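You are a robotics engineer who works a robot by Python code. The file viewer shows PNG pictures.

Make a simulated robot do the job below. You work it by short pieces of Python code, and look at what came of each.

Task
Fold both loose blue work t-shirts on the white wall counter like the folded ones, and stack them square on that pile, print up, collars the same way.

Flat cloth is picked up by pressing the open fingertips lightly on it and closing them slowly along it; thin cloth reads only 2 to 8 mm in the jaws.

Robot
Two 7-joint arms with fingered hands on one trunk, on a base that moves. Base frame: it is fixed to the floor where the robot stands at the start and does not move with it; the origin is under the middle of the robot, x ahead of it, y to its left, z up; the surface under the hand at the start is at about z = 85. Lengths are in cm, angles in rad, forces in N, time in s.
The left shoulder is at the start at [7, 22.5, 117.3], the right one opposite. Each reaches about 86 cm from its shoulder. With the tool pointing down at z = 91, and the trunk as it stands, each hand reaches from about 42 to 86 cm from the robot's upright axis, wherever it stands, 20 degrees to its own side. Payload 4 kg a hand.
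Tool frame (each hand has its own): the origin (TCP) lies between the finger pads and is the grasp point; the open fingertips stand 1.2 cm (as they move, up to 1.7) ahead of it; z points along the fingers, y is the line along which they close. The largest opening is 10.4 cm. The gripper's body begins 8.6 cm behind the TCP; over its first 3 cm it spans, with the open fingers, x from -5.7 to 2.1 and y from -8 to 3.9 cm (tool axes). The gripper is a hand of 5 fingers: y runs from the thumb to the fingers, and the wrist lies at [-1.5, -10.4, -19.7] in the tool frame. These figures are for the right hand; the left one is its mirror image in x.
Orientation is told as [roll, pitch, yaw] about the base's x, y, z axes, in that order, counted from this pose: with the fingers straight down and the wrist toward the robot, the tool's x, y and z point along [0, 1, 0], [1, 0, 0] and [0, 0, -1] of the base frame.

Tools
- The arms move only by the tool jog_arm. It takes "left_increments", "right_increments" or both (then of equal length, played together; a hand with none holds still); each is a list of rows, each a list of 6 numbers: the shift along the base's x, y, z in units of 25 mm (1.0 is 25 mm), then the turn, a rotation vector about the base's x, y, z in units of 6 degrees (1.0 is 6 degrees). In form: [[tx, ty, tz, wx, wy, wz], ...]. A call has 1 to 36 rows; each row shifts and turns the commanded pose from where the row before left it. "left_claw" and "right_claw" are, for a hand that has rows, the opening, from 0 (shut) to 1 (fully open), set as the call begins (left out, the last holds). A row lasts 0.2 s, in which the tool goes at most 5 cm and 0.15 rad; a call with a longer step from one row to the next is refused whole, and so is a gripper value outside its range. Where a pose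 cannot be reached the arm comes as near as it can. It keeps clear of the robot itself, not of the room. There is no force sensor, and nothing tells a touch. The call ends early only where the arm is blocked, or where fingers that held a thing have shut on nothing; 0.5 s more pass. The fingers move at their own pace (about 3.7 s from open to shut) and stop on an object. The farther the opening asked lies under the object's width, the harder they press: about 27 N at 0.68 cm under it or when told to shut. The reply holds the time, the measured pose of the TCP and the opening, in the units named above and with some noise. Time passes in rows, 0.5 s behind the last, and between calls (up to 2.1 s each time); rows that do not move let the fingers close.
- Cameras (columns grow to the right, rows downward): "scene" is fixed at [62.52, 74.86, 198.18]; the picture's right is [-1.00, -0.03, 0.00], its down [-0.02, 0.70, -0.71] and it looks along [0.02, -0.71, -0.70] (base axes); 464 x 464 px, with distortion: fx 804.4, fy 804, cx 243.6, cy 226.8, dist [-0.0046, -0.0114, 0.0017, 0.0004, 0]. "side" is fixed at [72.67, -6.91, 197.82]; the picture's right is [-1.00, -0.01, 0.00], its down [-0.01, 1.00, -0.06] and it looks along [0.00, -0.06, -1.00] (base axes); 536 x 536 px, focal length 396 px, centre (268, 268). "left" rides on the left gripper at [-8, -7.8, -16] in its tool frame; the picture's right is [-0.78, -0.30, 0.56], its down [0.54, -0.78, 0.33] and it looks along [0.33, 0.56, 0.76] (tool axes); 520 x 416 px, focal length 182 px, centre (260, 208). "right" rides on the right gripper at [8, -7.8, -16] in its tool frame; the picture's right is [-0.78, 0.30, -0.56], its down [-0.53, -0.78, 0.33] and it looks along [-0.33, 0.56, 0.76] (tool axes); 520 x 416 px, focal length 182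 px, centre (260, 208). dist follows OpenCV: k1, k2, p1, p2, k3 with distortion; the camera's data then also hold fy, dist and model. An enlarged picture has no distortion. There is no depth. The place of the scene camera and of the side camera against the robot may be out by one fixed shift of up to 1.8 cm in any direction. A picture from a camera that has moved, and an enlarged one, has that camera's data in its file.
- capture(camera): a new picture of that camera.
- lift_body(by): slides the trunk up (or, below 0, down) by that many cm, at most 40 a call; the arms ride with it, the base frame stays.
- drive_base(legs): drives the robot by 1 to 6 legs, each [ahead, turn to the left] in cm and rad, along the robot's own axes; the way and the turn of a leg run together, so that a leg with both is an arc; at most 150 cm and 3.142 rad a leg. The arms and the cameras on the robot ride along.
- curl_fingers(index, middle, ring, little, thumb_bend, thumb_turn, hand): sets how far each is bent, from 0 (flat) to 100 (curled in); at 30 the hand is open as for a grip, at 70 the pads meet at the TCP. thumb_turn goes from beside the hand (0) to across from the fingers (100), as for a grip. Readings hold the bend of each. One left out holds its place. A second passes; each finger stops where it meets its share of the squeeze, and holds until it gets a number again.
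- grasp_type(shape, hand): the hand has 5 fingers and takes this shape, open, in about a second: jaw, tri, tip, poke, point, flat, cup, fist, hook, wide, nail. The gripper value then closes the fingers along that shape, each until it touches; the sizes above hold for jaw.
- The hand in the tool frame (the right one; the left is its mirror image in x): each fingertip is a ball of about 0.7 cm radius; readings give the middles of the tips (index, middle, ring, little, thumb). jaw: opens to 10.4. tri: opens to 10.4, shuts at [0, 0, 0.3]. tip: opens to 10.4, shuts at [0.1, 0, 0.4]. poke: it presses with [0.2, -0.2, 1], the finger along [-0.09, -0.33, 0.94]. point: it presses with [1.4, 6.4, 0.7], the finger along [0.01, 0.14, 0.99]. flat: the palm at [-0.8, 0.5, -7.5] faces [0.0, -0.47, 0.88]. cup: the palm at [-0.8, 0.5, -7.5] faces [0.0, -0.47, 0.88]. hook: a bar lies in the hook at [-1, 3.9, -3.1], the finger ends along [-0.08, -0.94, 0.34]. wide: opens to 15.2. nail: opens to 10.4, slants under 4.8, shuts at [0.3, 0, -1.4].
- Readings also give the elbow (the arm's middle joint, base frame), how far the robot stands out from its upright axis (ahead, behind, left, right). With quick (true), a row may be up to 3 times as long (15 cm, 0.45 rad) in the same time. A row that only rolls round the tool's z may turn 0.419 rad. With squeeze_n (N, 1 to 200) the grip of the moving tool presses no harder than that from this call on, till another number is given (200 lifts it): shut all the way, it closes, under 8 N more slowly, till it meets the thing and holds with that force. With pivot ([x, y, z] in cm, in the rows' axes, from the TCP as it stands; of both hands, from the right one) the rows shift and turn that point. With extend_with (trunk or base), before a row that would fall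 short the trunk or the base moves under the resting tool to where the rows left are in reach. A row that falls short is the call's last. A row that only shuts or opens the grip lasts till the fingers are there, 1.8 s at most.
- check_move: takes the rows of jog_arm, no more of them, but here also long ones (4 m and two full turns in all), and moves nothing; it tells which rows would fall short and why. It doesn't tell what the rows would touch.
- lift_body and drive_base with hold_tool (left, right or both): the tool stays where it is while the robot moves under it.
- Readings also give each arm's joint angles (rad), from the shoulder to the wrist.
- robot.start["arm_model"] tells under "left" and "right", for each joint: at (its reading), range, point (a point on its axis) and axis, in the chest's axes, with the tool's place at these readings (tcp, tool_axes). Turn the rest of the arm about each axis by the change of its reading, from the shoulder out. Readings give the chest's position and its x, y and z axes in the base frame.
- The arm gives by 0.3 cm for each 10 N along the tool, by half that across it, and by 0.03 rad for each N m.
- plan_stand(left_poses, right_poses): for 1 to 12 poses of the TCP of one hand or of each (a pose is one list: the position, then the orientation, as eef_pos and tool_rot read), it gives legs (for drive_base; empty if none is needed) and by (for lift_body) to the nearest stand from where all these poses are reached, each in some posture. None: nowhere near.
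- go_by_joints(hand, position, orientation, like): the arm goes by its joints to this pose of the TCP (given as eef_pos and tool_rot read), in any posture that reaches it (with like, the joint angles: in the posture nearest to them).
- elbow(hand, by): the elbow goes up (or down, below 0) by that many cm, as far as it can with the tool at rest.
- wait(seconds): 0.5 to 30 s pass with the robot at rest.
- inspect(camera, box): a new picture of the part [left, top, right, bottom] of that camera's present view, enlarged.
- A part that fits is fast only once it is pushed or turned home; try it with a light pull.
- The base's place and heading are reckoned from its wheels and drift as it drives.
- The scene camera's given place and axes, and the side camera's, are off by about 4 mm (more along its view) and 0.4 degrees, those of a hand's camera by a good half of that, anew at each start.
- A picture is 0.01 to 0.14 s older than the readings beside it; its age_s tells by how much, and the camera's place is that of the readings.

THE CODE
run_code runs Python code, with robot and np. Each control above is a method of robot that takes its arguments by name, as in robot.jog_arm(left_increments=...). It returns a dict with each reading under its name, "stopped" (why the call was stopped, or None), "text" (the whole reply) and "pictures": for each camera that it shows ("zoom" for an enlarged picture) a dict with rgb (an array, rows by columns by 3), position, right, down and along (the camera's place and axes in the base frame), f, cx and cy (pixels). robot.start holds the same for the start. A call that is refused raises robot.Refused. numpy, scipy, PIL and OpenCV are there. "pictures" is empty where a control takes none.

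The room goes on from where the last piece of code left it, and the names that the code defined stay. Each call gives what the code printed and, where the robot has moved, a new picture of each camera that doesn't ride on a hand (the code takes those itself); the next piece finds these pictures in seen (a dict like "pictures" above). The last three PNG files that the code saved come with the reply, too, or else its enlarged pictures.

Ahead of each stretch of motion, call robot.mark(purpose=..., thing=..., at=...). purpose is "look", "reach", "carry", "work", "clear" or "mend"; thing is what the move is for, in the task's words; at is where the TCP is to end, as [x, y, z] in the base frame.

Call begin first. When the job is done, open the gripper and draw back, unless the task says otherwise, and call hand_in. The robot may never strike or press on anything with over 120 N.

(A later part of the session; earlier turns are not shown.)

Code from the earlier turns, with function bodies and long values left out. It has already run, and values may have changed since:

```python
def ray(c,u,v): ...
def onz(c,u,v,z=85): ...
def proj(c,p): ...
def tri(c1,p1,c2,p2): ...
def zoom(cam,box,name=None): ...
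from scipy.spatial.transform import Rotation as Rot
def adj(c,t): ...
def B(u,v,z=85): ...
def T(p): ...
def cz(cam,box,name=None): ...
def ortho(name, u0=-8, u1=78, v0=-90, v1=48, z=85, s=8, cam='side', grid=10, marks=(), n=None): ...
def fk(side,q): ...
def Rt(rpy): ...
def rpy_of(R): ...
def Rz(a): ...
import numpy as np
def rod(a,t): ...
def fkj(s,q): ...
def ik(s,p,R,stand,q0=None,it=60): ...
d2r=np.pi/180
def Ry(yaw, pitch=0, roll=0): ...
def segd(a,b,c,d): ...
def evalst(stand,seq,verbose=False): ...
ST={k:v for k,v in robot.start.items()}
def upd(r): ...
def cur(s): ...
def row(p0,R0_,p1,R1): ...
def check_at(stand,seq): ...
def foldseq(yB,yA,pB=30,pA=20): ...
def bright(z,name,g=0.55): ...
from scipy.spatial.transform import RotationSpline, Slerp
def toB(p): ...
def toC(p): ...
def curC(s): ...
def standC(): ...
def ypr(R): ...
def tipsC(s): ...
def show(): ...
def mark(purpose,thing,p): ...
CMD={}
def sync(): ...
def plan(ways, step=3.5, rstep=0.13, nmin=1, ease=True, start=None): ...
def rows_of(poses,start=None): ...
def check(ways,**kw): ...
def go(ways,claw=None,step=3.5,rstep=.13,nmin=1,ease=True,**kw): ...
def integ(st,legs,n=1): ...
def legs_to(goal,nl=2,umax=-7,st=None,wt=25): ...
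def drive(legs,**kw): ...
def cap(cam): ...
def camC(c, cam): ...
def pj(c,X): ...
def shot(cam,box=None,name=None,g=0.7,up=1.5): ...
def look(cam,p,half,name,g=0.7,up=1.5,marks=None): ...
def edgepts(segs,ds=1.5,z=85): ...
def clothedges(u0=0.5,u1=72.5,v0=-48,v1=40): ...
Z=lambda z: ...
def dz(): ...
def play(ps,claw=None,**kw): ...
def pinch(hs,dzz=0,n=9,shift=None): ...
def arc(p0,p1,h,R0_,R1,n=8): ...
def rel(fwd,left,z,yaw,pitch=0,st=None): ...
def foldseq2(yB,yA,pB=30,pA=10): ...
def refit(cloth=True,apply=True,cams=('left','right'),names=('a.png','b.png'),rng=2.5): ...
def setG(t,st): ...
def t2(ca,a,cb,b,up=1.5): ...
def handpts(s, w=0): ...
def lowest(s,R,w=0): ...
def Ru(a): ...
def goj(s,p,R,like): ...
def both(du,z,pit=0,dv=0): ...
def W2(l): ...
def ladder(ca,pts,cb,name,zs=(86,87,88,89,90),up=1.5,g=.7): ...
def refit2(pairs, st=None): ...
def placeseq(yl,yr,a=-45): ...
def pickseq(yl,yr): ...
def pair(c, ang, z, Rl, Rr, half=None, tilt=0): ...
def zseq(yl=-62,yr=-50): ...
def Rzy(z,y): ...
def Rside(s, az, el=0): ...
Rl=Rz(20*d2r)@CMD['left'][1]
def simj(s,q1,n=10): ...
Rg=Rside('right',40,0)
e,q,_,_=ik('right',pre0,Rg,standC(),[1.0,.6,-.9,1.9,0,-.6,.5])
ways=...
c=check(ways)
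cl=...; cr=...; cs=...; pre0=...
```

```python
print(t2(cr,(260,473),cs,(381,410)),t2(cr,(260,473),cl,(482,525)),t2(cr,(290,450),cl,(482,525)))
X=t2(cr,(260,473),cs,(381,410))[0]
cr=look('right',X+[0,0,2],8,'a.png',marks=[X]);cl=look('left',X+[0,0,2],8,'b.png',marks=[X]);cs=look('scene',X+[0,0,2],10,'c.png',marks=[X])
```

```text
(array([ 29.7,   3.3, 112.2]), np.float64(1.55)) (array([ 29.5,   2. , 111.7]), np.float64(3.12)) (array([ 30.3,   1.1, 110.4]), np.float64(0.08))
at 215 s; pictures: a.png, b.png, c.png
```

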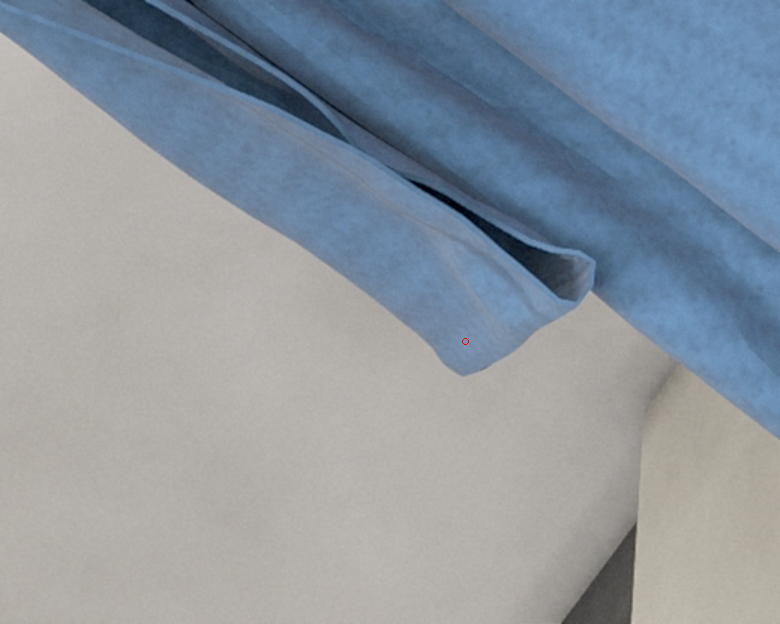

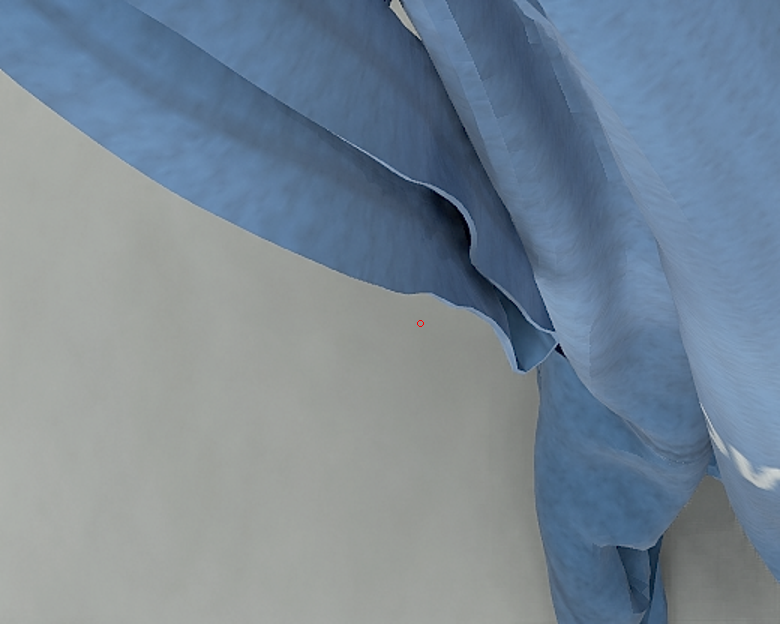

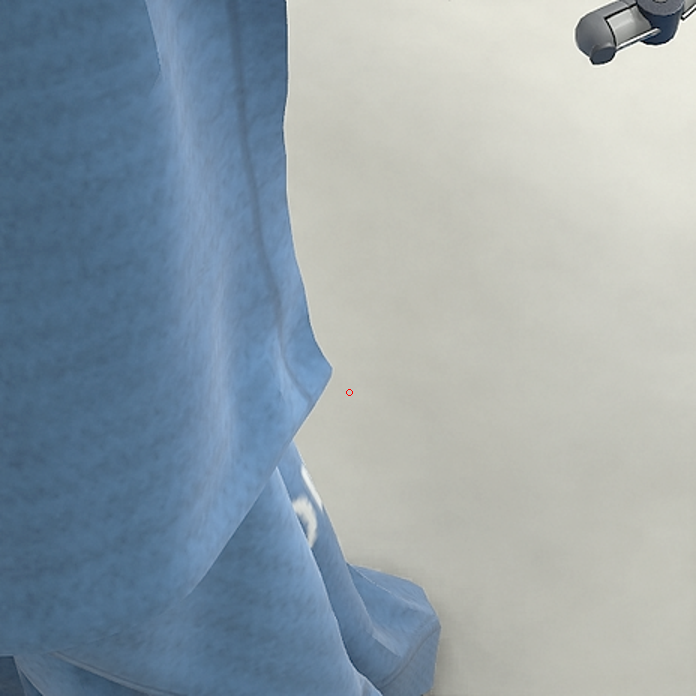

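```python
A,e=t2(cr,(575,302),cl,(518,372));print('corner',A,e,t2(cr,(575,302),cs,(331,372)))
print('inner',t2(cr,(585,252),cl,(556,335)))
def curve_tri(ca,pa,cb,poly,up=1.5):
    # point pa in picture a against a polyline in picture b
    o,d=ray(ca,pa[0]/up,pa[1]/up);ts=np.arange(5,160,.05);X=o+ts[:,None]*d;px,dd=pj(cb,X);px*=up
    poly=np.array(poly,float);pts=np.vstack([np.linspace(poly[i],poly[i+1],60) for i in range(len(poly)-1)])
    D=np.linalg.norm(px[:,None]-pts[None],axis=2).min(1);D[dd<3]=1e9;k=D.argmin();return np.round(X[k],1),round(D[k],1)
seam=[(331,372),(295,435),(240,520),(180,610)]
for p in((530,335),(500,358),(465,375)):print('seam',curve_tri(cr,p,cs,seam))
hem=[(331,372),(305,320),(290,230),(285,120),(288,0)]
for p in((500,245),(415,185),(335,135)):print('hem',curve_tri(cr,p,cs,hem))
```

```text
corner [ 29.8   1.2 110.3] 0.01 (array([ 29.9,   1.2, 110.4]), np.float64(0.23))
inner (array([ 31.1,   0.6, 110.5]), np.float64(0.13))
seam (array([ 32.4,   4.7, 109.9]), np.float64(0.0))
seam (array([ 34.2,   7.4, 109.6]), np.float64(0.3))
seam (array([ 35.,   9., 110.]), np.float64(4.6))
hem (array([ 30.7,   1.2, 112.7]), np.float64(0.5))
hem (array([ 31.1,   0.8, 115.4]), np.float64(0.6))
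hem (array([ 31.3,   0.5, 117.8]), np.float64(0.4))
at 215 s; pictures: none, as the robot has not moved
```

```python
Rg=Rside('right',52,0);pg=np.array([32.2,3.2,112.9])
ways={'right':[(pg-9*Rg[:,2]+[0,0,0],Rg),(pg,Rg)]}
c=check(ways);print(c)
if 'every' in c:
    go(ways,step=2,claw={'right':4});show()
    cr=look('right',pg,8,'a.png');cl=look('left',pg,9,'b.png');cs=look('scene',pg,10,'c.png')
```

```text
every row is in reach
t 217.7 stopped None stand [-29.9   -6.93  -0.71 126.31]
  left [ 38.98   0.97 141.02] [44.1  13.41 -7.1 ] w 0.0 q [2.145, 0.003, -1.574, 0.728, 1.075, -1.754, 1.337]
  right [ 32.18   3.22 112.82] [-38.24   0.29  90.13] w 3.96 q [1.257, 0.243, -1.684, 1.719, 2.759, 1.246, 0.141]
at 218 s; pictures: scene, side, a.png, b.png, c.png
```

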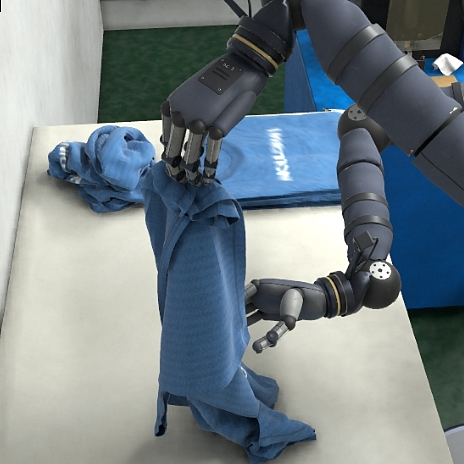

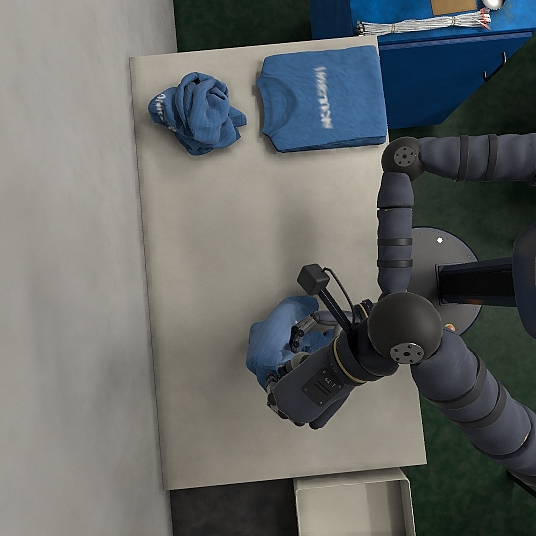

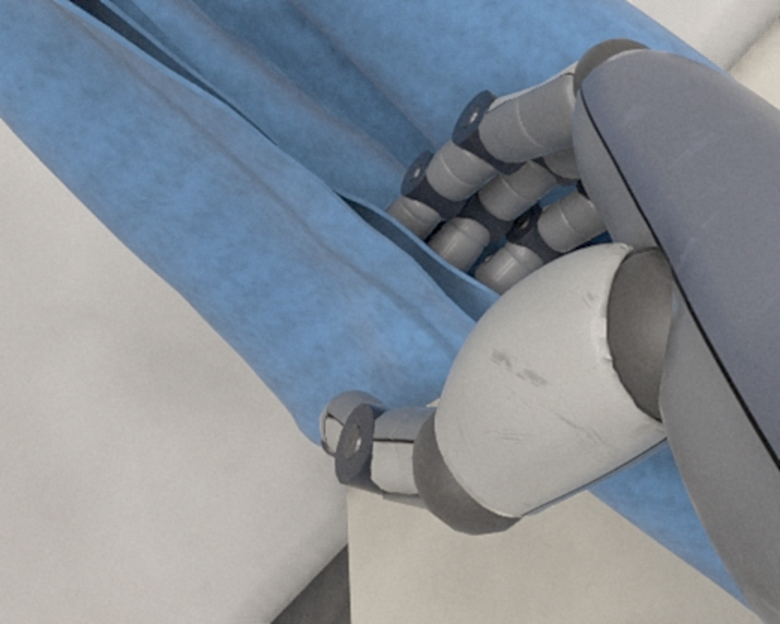

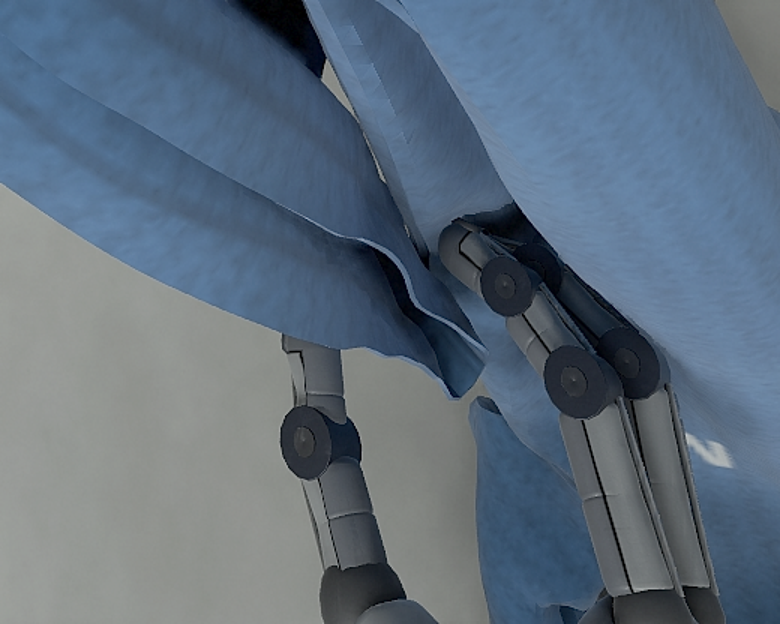

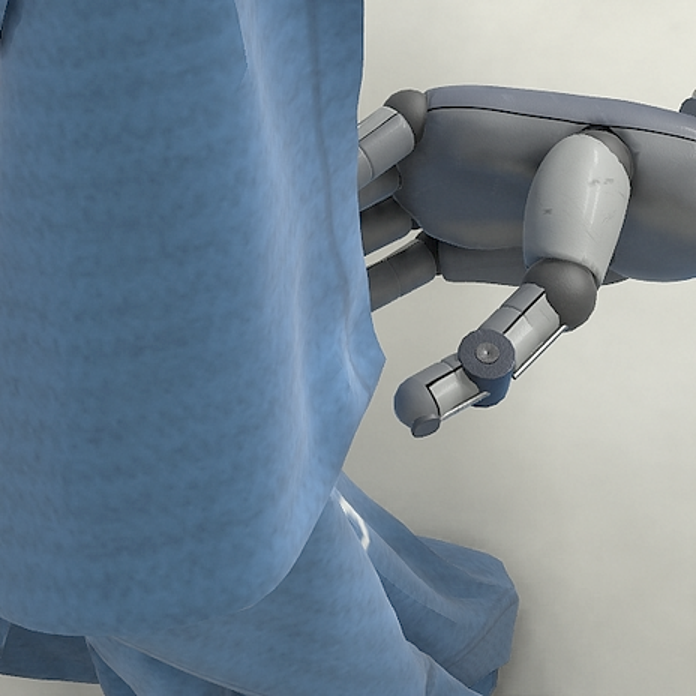

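```python
A,e=t2(cs,(384,359),cl,(455,398));print(A,e,'in tool',(A-CMD['right'][0])@Rg)
tgt=A+3.3*Rg[:,2]+Z(2.5)+.5*Rg[:,1];sh=tgt-CMD['right'][0];print(sh)
pinch(['right'],0,9,shift={'right':sh});show()
cr=look('right',tgt,8,'a.png');cl=look('left',tgt,9,'b.png');cs=look('scene',tgt,10,'c.png')
```

```text
[ 31.    1.7 110.4] 0.08 in tool [-2.5  -0.02 -1.92]
[1.23 0.79 0.  ]
t 220.6 stopped None stand [-29.9   -6.93  -0.71 126.4 ]
  left [ 38.98   0.98 141.01] [44.1  13.41 -7.1 ] w 0.0 q [2.143, 0.005, -1.574, 0.733, 1.075, -1.756, 1.34]
  right [ 33.41   4.06 112.85] [-38.24   0.23  90.13] w 0.0 q [1.211, 0.216, -1.618, 1.656, 2.738, 1.194, 0.096]
at 221 s; pictures: scene, side, a.png, b.png, c.png
```

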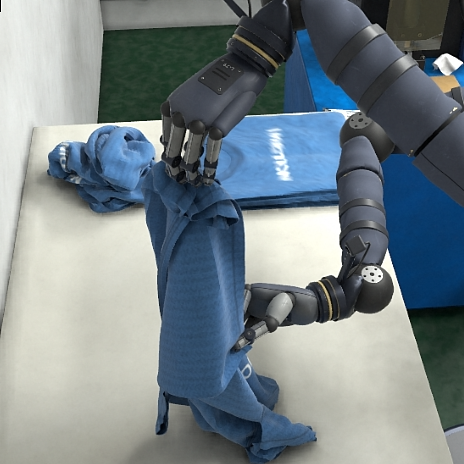

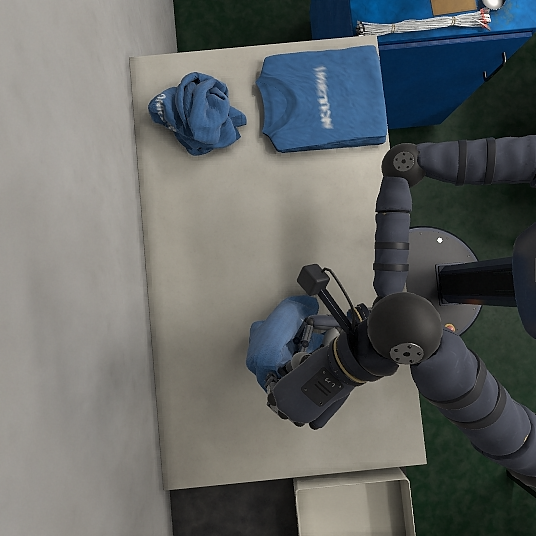

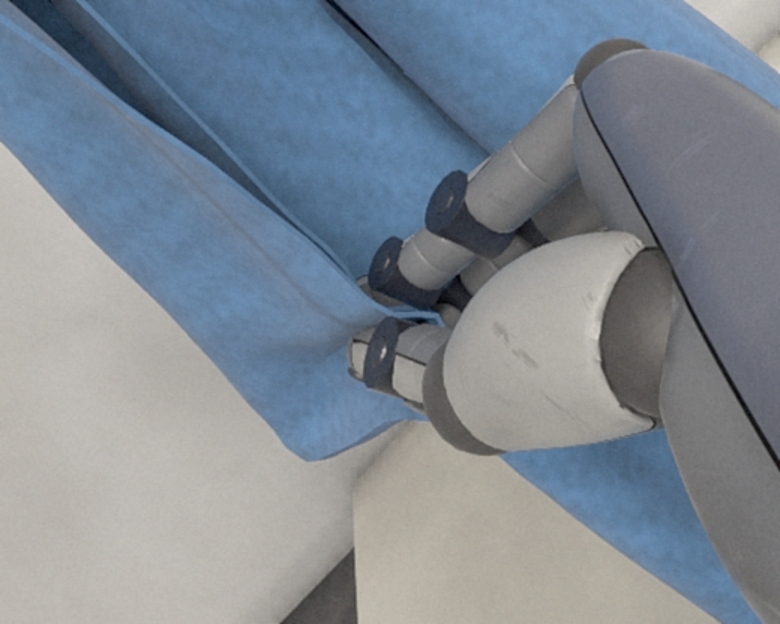

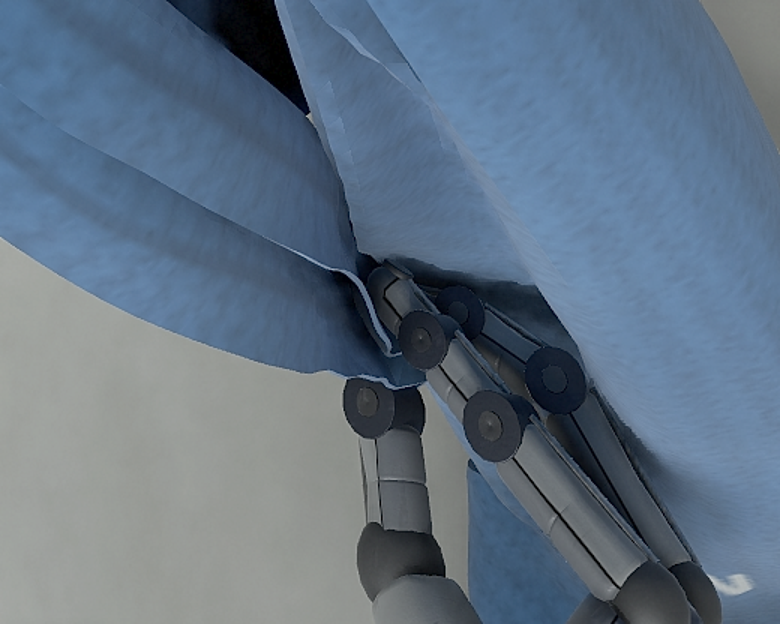

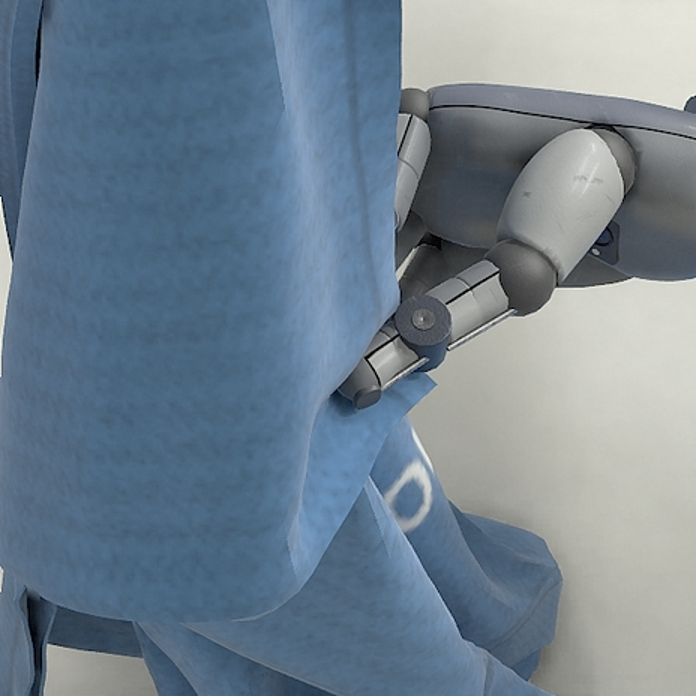

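```python
Rl=CMD['left'][1]
opts={}
for nm,Rf in dict(a=Ry(40,0),b=Ry(40,30),c=Ry(60,20),d=Ry(20,40),e=Rside('right',70,45),f=Rside('right',60,70)).items():
    mid=Slerp([0,1],Rot.from_matrix(np.array([Rg,Rf])))([.3,.65]).as_matrix()
    ways={'right':[((29,-8,117),mid[0]),((29,-16,132),mid[1]),((32,-9,150),Rf)],'left':[((37,10,137),Rz(-15*d2r)@Rl),((33,14,125),Rz(-40*d2r)@Rl),((28,9,120),Rz(-60*d2r)@Rl)]}
    opts[nm]=ways;print(nm,check(ways)[:230])
```

```text
a right hand would fall short: row 3, 4, 5, 6, 7, 8, 9, 10, 11, 12, 13, 14, 15, 16, 17 (row 3: joint 5 at its end (1 is at the shoulder); short by 1.3 cm and 0.052 rad; the last pose is in reach with the trunk moved by 15.0 cm; with
b every row is in reach
c every row is in reach
d right hand would fall short: row 4, 5, 6, 7, 8, 9, 10, 11, 12, 13, 14, 15, 16 (row 4: joint 5 at its end (1 is at the shoulder); short by 0.4 cm and 0.017 rad; the last pose is in reach with the trunk moved by 5.0 cm; with extend_
e right hand would fall short: row 4, 5, 6, 7, 8, 9, 10, 11, 12, 13, 14, 15, 16 (row 4: joint 5 at its end (1 is at the shoulder); short by 3.4 cm and 0.07 rad; another posture of the arm reaches the last pose; with extend_with the 
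f right hand would fall short: row 3, 4, 5, 6, 7, 8, 9, 10, 11, 12, 13, 14, 15 (row 3: joint 5 at its end (1 is at the shoulder); short by 0.8 cm and 0.017 rad; the last pose is in reach with the trunk moved by 15.0 cm; with extend_
at 221 s; pictures: scene, side
```

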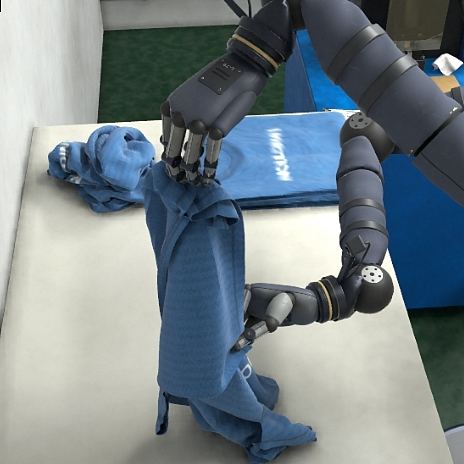

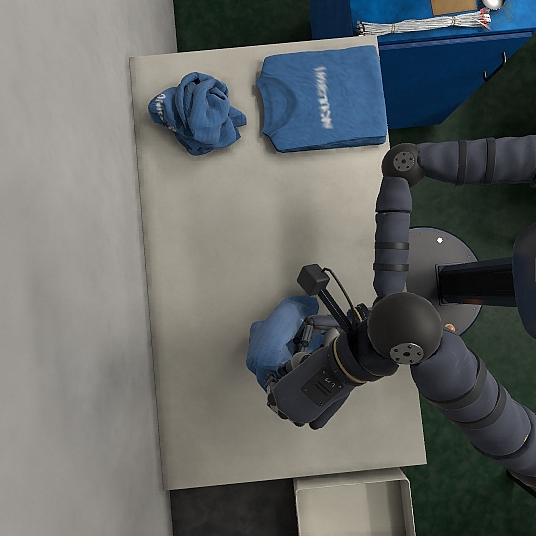

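```python
Rf=Ry(40,30);mid=Slerp([0,1],Rot.from_matrix(np.array([Rg,Rf])))([.3,.65]).as_matrix()
ways={'right':[((29,-7,117),mid[0]),((29,-14,132),mid[1]),((32,-7,150),Rf)],'left':[((37,10,137),Rz(-15*d2r)@Rl),((33,13,127),Rz(-40*d2r)@Rl),((28,5,123),Rz(-60*d2r)@Rl)]}
c=check(ways);print(c)
if 'every' in c:
    mark('work','first t-shirt (spread it by the hem)',(32,-7,150))
    go(ways,step=2.5,rstep=.11)
    pl,Rl2=CMD['left']
    go({'left':[(pl+[-1,2,.5],Rl2)]},claw={'left':6},nmin=7,ease=False)
    w2={'left':[(pl+[-4,9,0],Rl2),((21,15,115),Rside('left',-55,45)),((21,12,108),Rside('left',-52,10))]}
    c=check(w2);print(c)
    if 'every' in c: go(w2)
    show()
    cl=shot('left',None,'a.png');cs=look('scene',(30,-5,115),28,'c.png');cr=shot('right',None,'b.png')
```

```text
every row is in reach
every row is in reach
t 232.3 stopped None stand [-29.9   -6.93  -0.71 126.31]
  left [ 20.99  12.05 108.01] [ 37.85  -0.11 -80.1 ] w 5.88 q [0.159, 1.201, -0.681, 2.335, -0.496, -0.703, 3.002]
  right [ 32.02  -6.96 149.92] [39.97 30.02 -0.17] w 0.0 q [2.525, 0.332, -2.03, 1.18, 2.353, -0.684, 0.065]
at 233 s; pictures: scene, side, a.png, c.png, b.png
```

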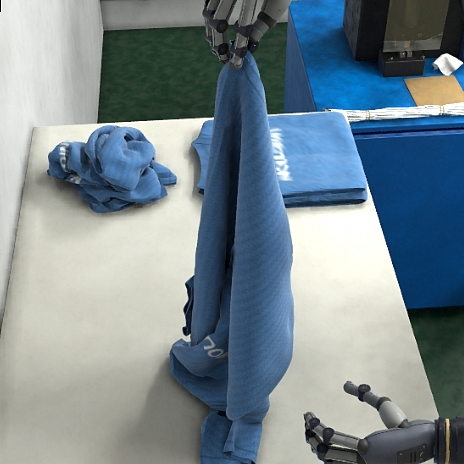

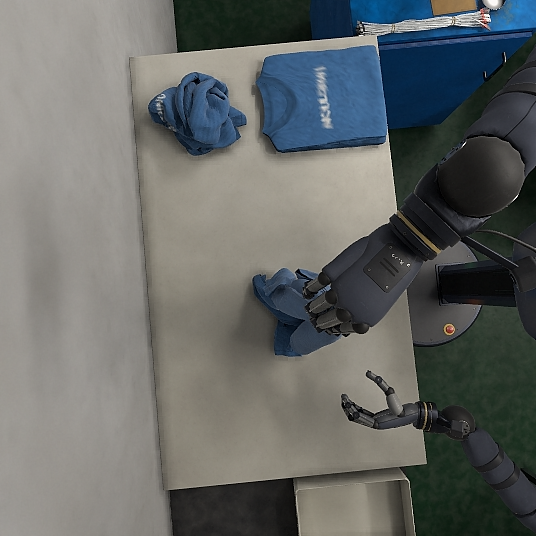

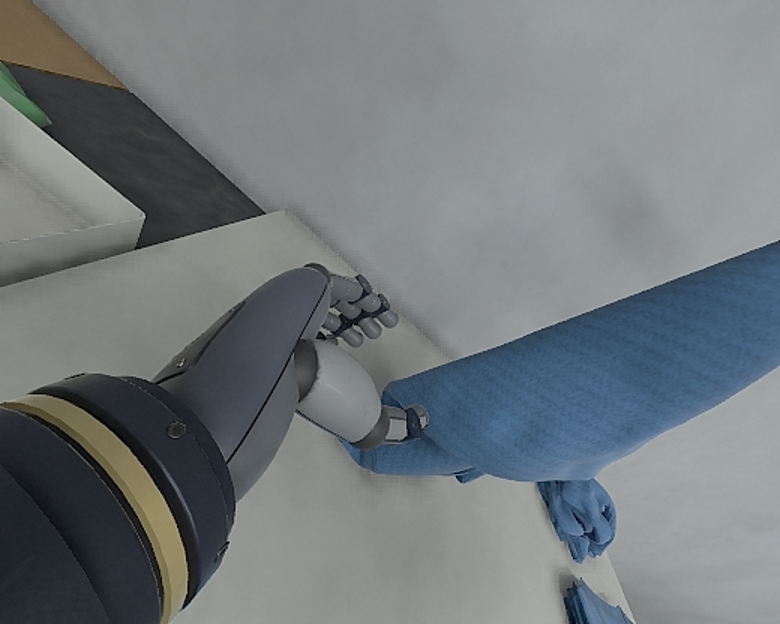

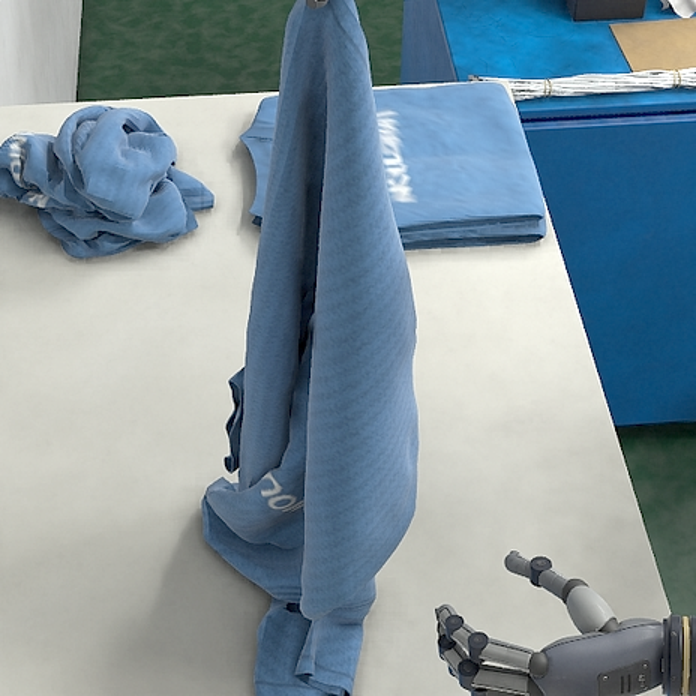

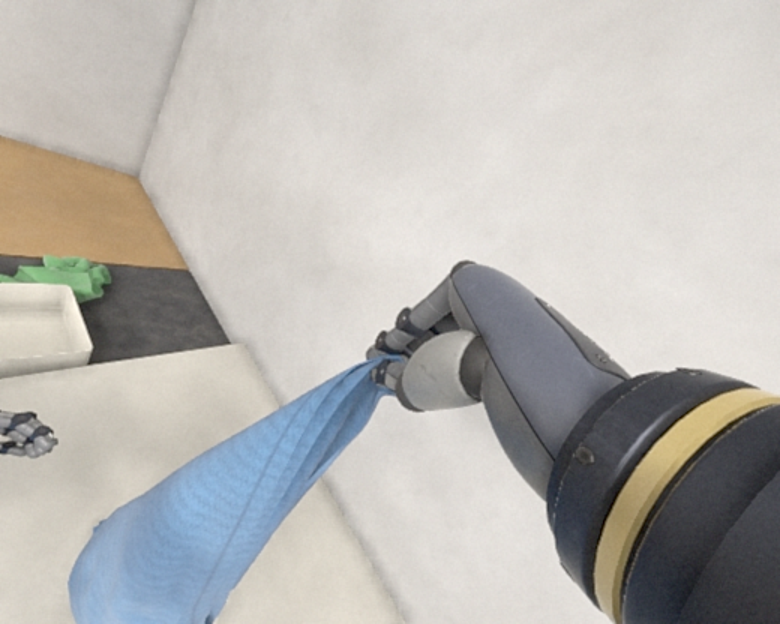

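```python
import time
show()
```

```text
t 232.3 stopped None stand [-29.9   -6.93  -0.71 126.31]
  left [ 20.99  12.05 108.01] [ 37.85  -0.11 -80.1 ] w 5.88 q [0.159, 1.201, -0.681, 2.335, -0.496, -0.703, 3.002]
  right [ 32.02  -6.96 149.92] [39.97 30.02 -0.17] w 0.0 q [2.525, 0.332, -2.03, 1.18, 2.353, -0.684, 0.065]
at 233 s; pictures: none, as the robot has not moved
```

```python
cS=shot('scene',None,'a.png')
cL=shot('left',None,'b.png')
cR=shot('right',None,'c.png')
```

```text
at 233 s; pictures: a.png, b.png, c.png
```

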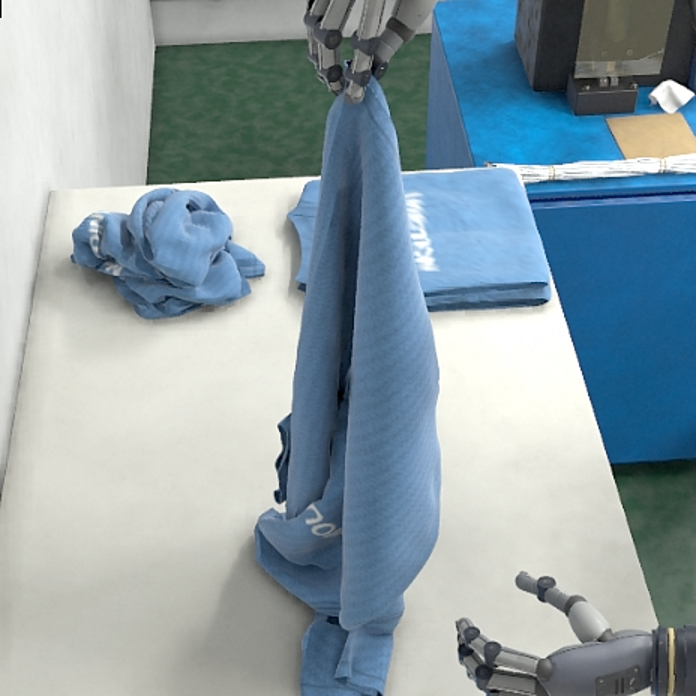

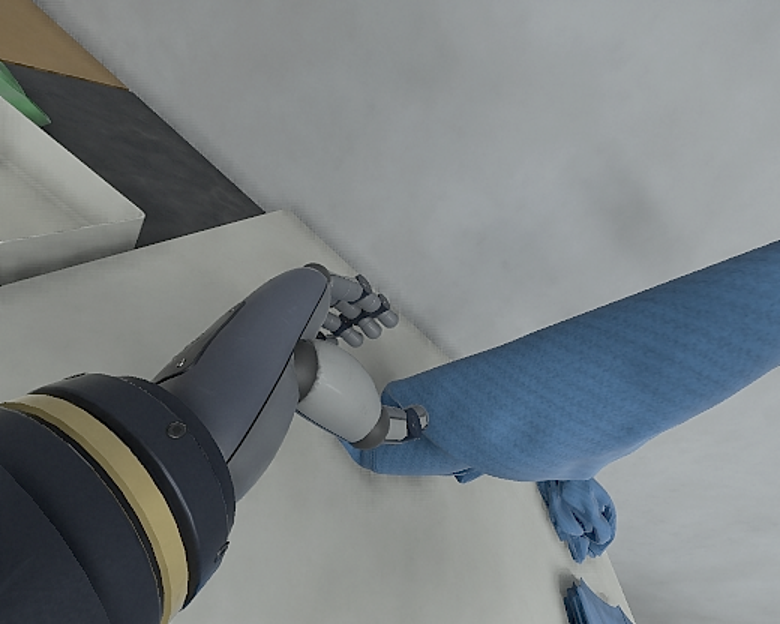

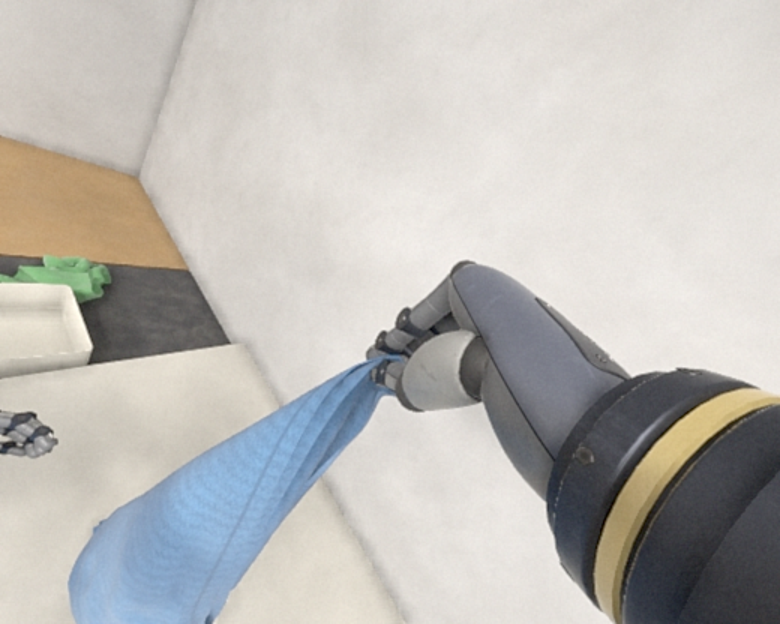

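```python
cS=shot('scene',[150,250,364,464],'a.png')
cO=look('side',(34,-4,105),28,'b.png')
cR=shot('right',[30,230,262,416],'c.png')
```

```text
at 233 s; pictures: a.png, b.png, c.png
```

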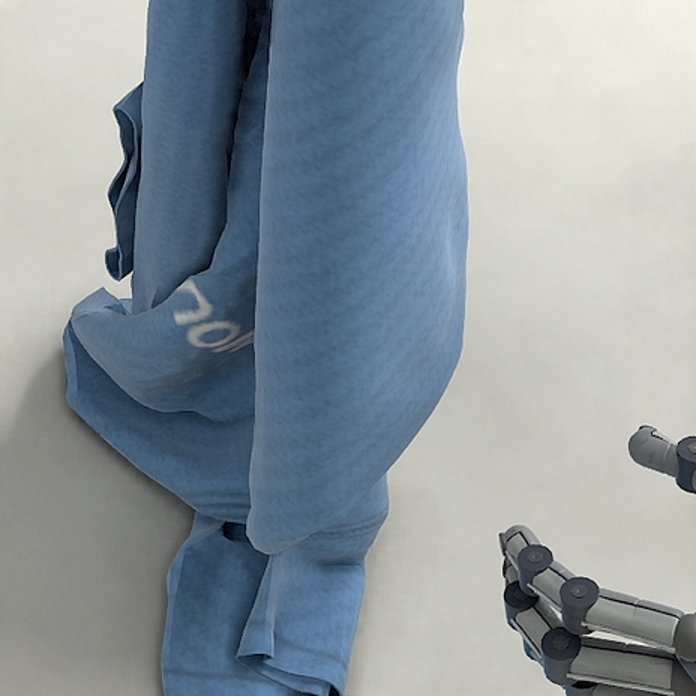

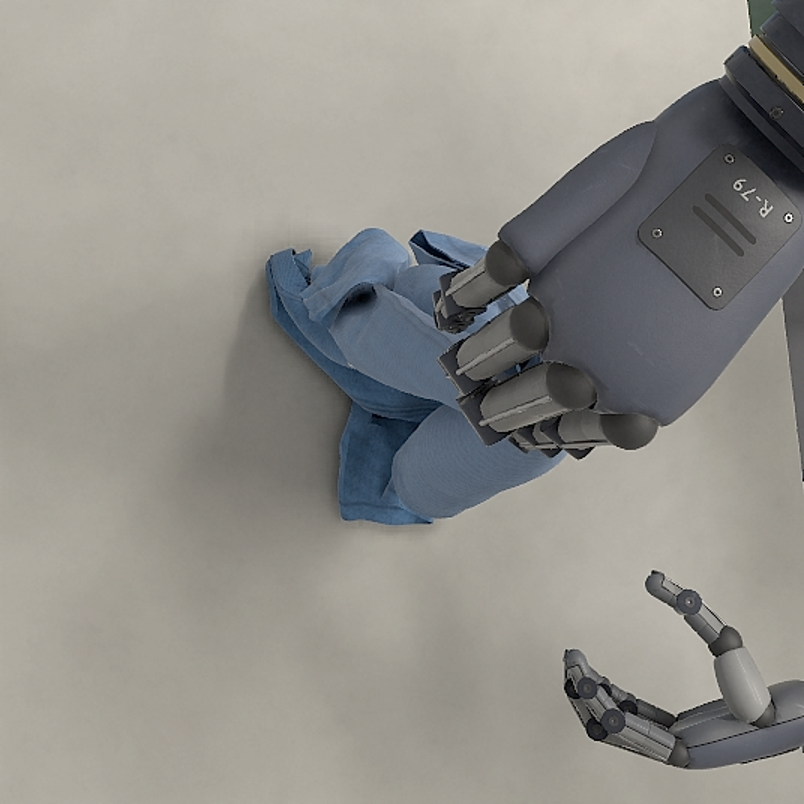

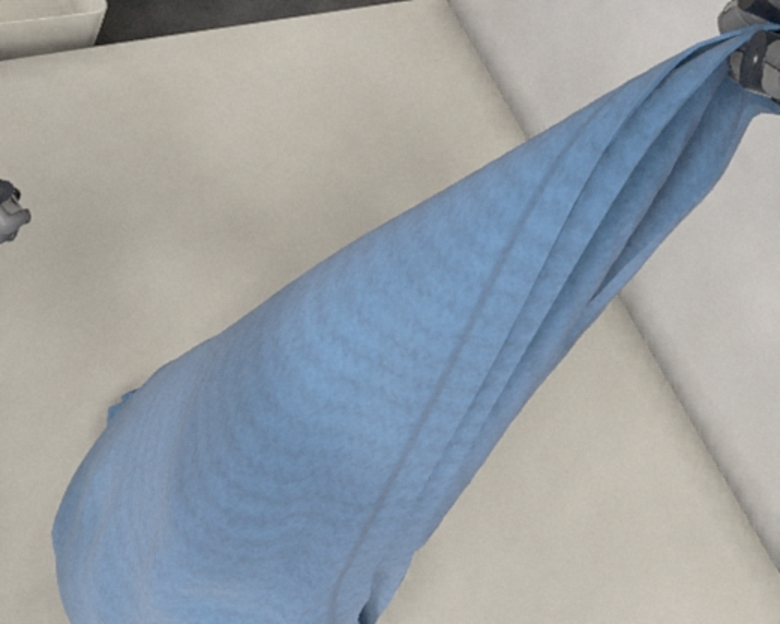

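```python
cL=shot('left',[300,240,450,360],'a.png')
cO=look('side',(30,-12,105),12,'b.png')
cR=shot('right',[80,336,180,416],'c.png')
for c in (cL,cO,cR): print(np.round(c['position'],1))
```

```text
[  6.1  18.6 118.7]
[ 39.5 -11.2 198.2]
[ 15.5 -10.3 159.7]
at 233 s; pictures: a.png, b.png, c.png
```

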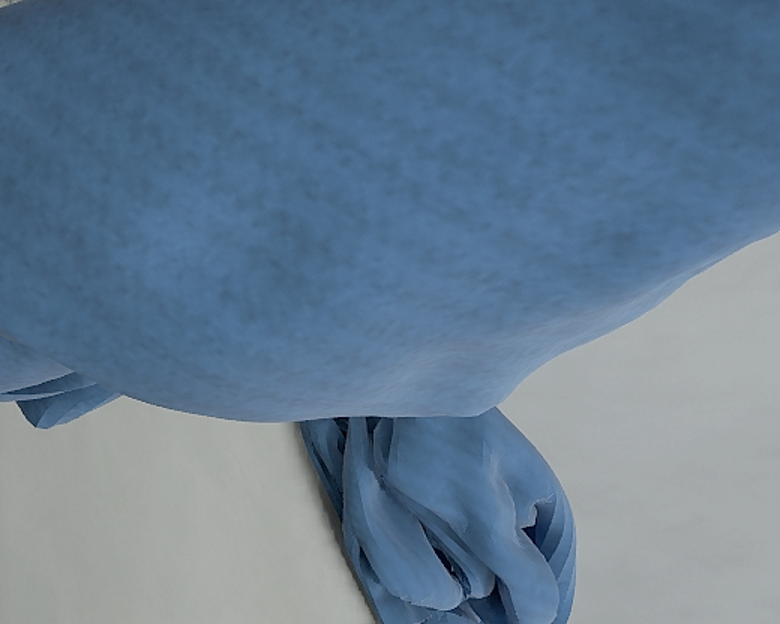

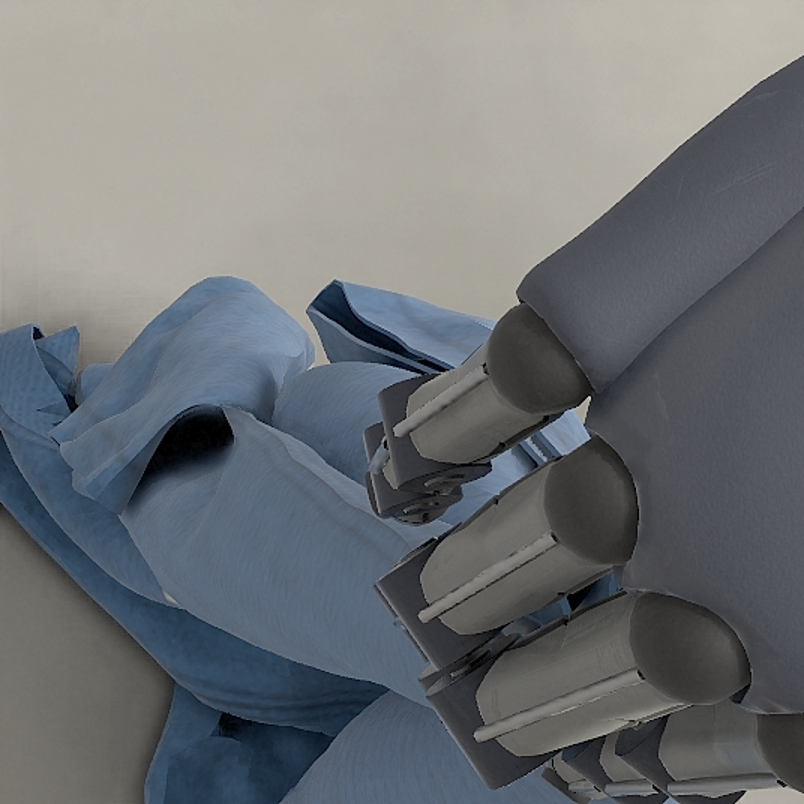

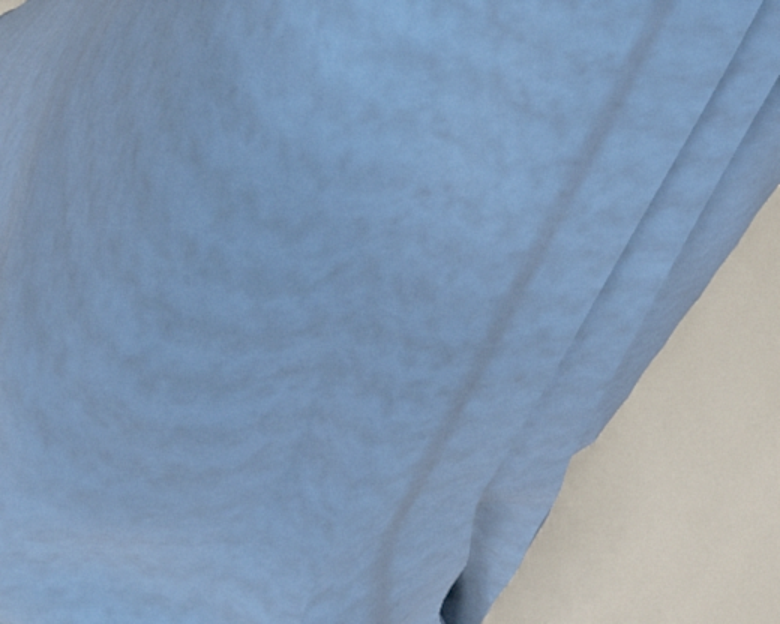

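```python
for px in [(335,282),(306,312),(330,362),(490,322),(480,370),(540,450),(590,440)]:
    print(px,[np.round(onz(cO,px[0]/1.5,px[1]/1.5,z),1) for z in (90,100,110)])
for a in [(335,282),(306,312),(330,362)]:
    for b in [(42,428),(15,402),(120,397),(490,412)]:
        print(a,b,t2(cO,a,cL,b))
for px in [(440,615),(480,510),(597,440),(485,623)]:
    print('R',px,[np.round(onz(cR,px[0]/1.5,px[1]/1.5,z),1) for z in (100,110,120)])
for px in [(490,412),(42,428),(300,420)]:
    o,d=ray(cL,px[0]/1.5,px[1]/1.5) if isinstance(ray(cL,1,1),tuple) else (cL['position'],ray(cL,px[0]/1.5,px[1]/1.5))
    print('L',px,[np.round(o+d*(uu-o[0])/d[0],1) for uu in (24,28,32,36)])
```

```text
(335, 282) [array([ 30.4, -16.7,  90. ]), array([ 31.3, -16.2, 100. ]), array([ 32.1, -15.7, 110. ])]
(306, 312) [array([ 31.5, -15.8,  90. ]), array([ 32.3, -15.3, 100. ]), array([ 33. , -14.9, 110. ])]
(330, 362) [array([ 30.9, -13.9,  90. ]), array([ 31.7, -13.7, 100. ]), array([ 32.5, -13.4, 110. ])]
(490, 322) [array([ 25.2, -14.8,  90. ]), array([ 26.6, -14.5, 100. ]), array([ 27.9, -14.1, 110. ])]
(480, 370) [array([ 25.7, -13.2,  90. ]), array([ 27., -13., 100.]), array([ 28.3, -12.8, 110. ])]
(540, 450) [array([ 24. , -10.2,  90. ]), array([ 25.4, -10.3, 100. ]), array([ 26.8, -10.4, 110. ])]
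(590, 440) [array([ 22.2, -10.4,  90. ]), array([ 23.8, -10.5, 100. ]), array([ 25.4, -10.6, 110. ])]
(335, 282) (42, 428) (array([ 31.3, -16. ,  91.6]), np.float64(1.81))
(335, 282) (15, 402) (array([ 31.7, -15.6,  90.9]), np.float64(3.15))
(335, 282) (120, 397) (array([ 31.5, -15.9,  95.7]), np.float64(1.48))
(335, 282) (490, 412) (array([ 30.4, -16.8, 108.2]), np.float64(3.73))
(306, 312) (42, 428) (array([ 31.8, -15.6,  91.5]), np.float64(0.39))
(306, 312) (15, 402) (array([ 32.2, -15.1,  90.8]), np.float64(1.72))
(306, 312) (120, 397) (array([ 32. , -15.5,  95.7]), np.float64(0.11))
(306, 312) (490, 412) (array([ 30.8, -16.3, 108.2]), np.float64(4.92))
(330, 362) (42, 428) (array([ 31. , -14. ,  92.6]), np.float64(0.26))
(330, 362) (15, 402) (array([ 31.4, -13.6,  91.9]), np.float64(1.01))
(330, 362) (120, 397) (array([ 31.2, -13.9,  96.6]), np.float64(0.5))
(330, 362) (490, 412) (array([ 30.1, -14.9, 108.6]), np.float64(5.28))
R (440, 615) [array([ 34.4, -15. , 100. ]), array([ 31.3, -14.2, 110. ]), array([ 28.1, -13.4, 120. ])]
R (480, 510) [array([ 35.9, -13.8, 100. ]), array([ 32.5, -13.2, 110. ]), array([ 29.1, -12.6, 120. ])]
R (597, 440) [array([ 38.9, -14.6, 100. ]), array([ 35. , -13.9, 110. ]), array([ 31.1, -13.1, 120. ])]
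R (485, 623) [array([ 35.2, -16. , 100. ]), array([ 31.9, -15. , 110. ]), array([ 28.6, -14.1, 120. ])]
L (490, 412) [array([ 24. , -10.1, 110.6]), array([ 28. , -16.4, 108.8]), array([ 32. , -22.8, 107. ]), array([ 36. , -29.2, 105.2])]
L (42, 428) [array([24. , -5. , 99.9]), array([ 28. , -10.2,  95.7]), array([ 32. , -15.5,  91.5]), array([ 36. , -20.8,  87.2])]
L (300, 420) [array([ 24. ,  -8.1, 106.4]), array([ 28. , -14.1, 103.6]), array([ 32. , -20. , 100.9]), array([ 36. , -26. ,  98.1])]
at 233 s; pictures: none, as the robot has not moved
```

```python
cS=look('scene',(40,-10,100),12,'a.png',g=0.6)
cO=look('side',(36,-12,100),12,'b.png',g=0.6)
cL=shot('left',[270,265,370,345],'c.png',g=0.6)
print(np.round(cS['position'],1))
```

```text
[ 38.   70.3 199.1]
at 233 s; pictures: a.png, b.png, c.png
```

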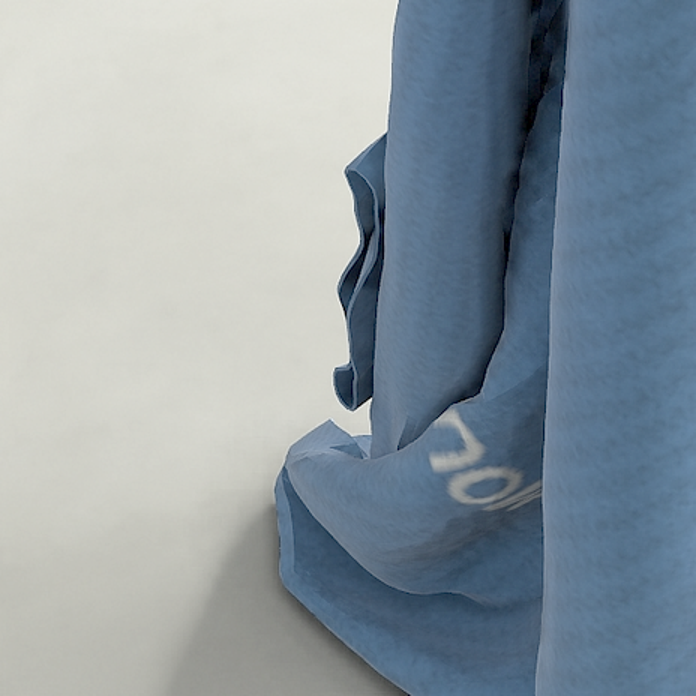

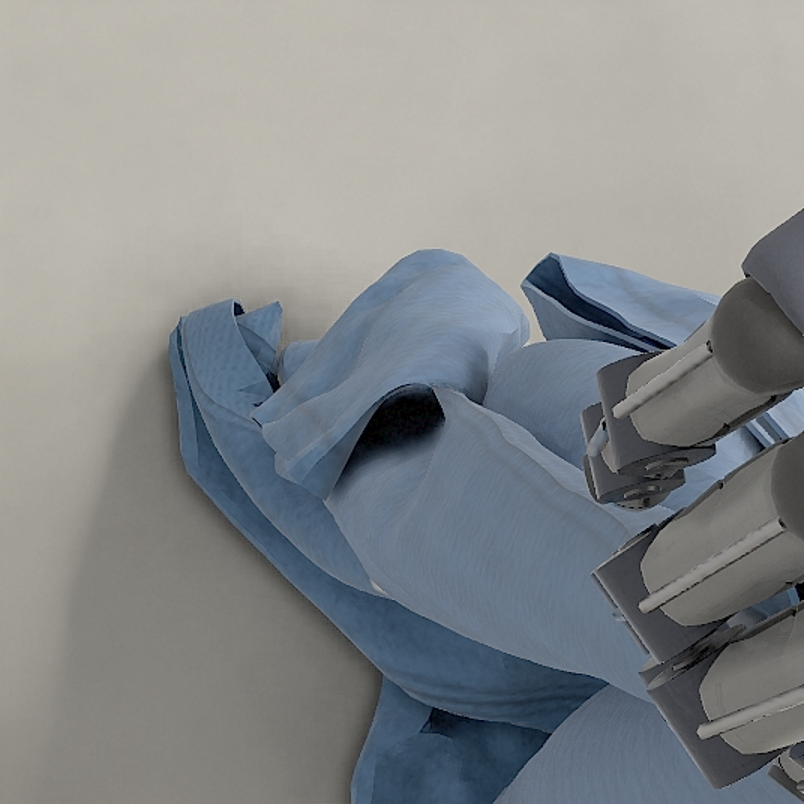

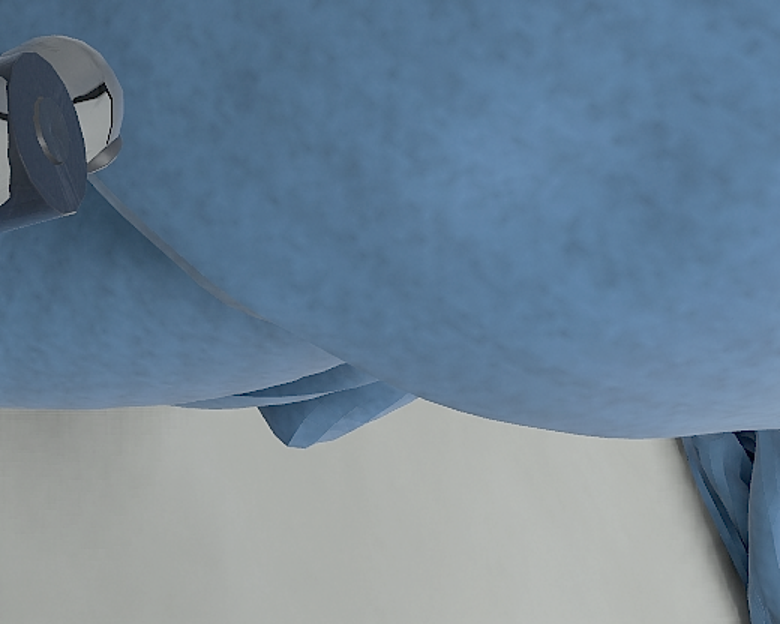

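```python
for a in [(347,170),(335,372),(352,410),(338,290)]:
    for b in [(252,412),(277,470),(322,498),(440,395),(400,388)]:
        p,e=t2(cS,a,cO,b)
        if e<0.8:print('S',a,'O',b,p,e)
for a in [(290,446),(257,407),(418,398),(305,446)]:
    for b in [(552,254),(521,287),(545,340),(715,295)]:
        p,e=t2(cL,a,cO,b)
        if e<1.5:print('L',a,'O',b,p,e)
print(tipsC('right'))
```

```text
S (347, 170) O (277, 470) [ 39.9 -10.6 108.6] 0.3
S (335, 372) O (252, 412) [ 40.7 -12.4  95.9] 0.03
S (335, 372) O (277, 470) [ 40.4 -10.6  98.2] 0.59
S (352, 410) O (252, 412) [ 40.5 -12.4  93.6] 0.49
S (352, 410) O (277, 470) [ 40.1 -10.5  96. ] 0.09
S (338, 290) O (252, 412) [ 40.5 -12.4 100.5] 0.26
S (338, 290) O (277, 470) [ 40.2 -10.6 102.6] 0.28
L (290, 446) O (521, 287) [ 31.8 -15.5  91.3] 0.49
L (290, 446) O (545, 340) [ 31.  -13.9  92.4] 0.2
L (257, 407) O (545, 340) [ 31.4 -13.5  91.9] 0.99
L (418, 398) O (521, 287) [ 32.  -15.5  95.8] 0.12
L (418, 398) O (545, 340) [ 31.2 -13.9  96.7] 0.53
L (305, 446) O (521, 287) [ 31.8 -15.6  91.8] 0.32
L (305, 446) O (545, 340) [ 31.  -14.   92.8] 0.36
[[ 31.9   -6.16 149.78]
 [ 33.08  -7.73 149.61]
 [ 33.7   -9.06 149.95]
 [ 34.49 -10.63 151.  ]
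 [ 31.87  -7.2  149.51]]
at 233 s; pictures: none, as the robot has not moved
```

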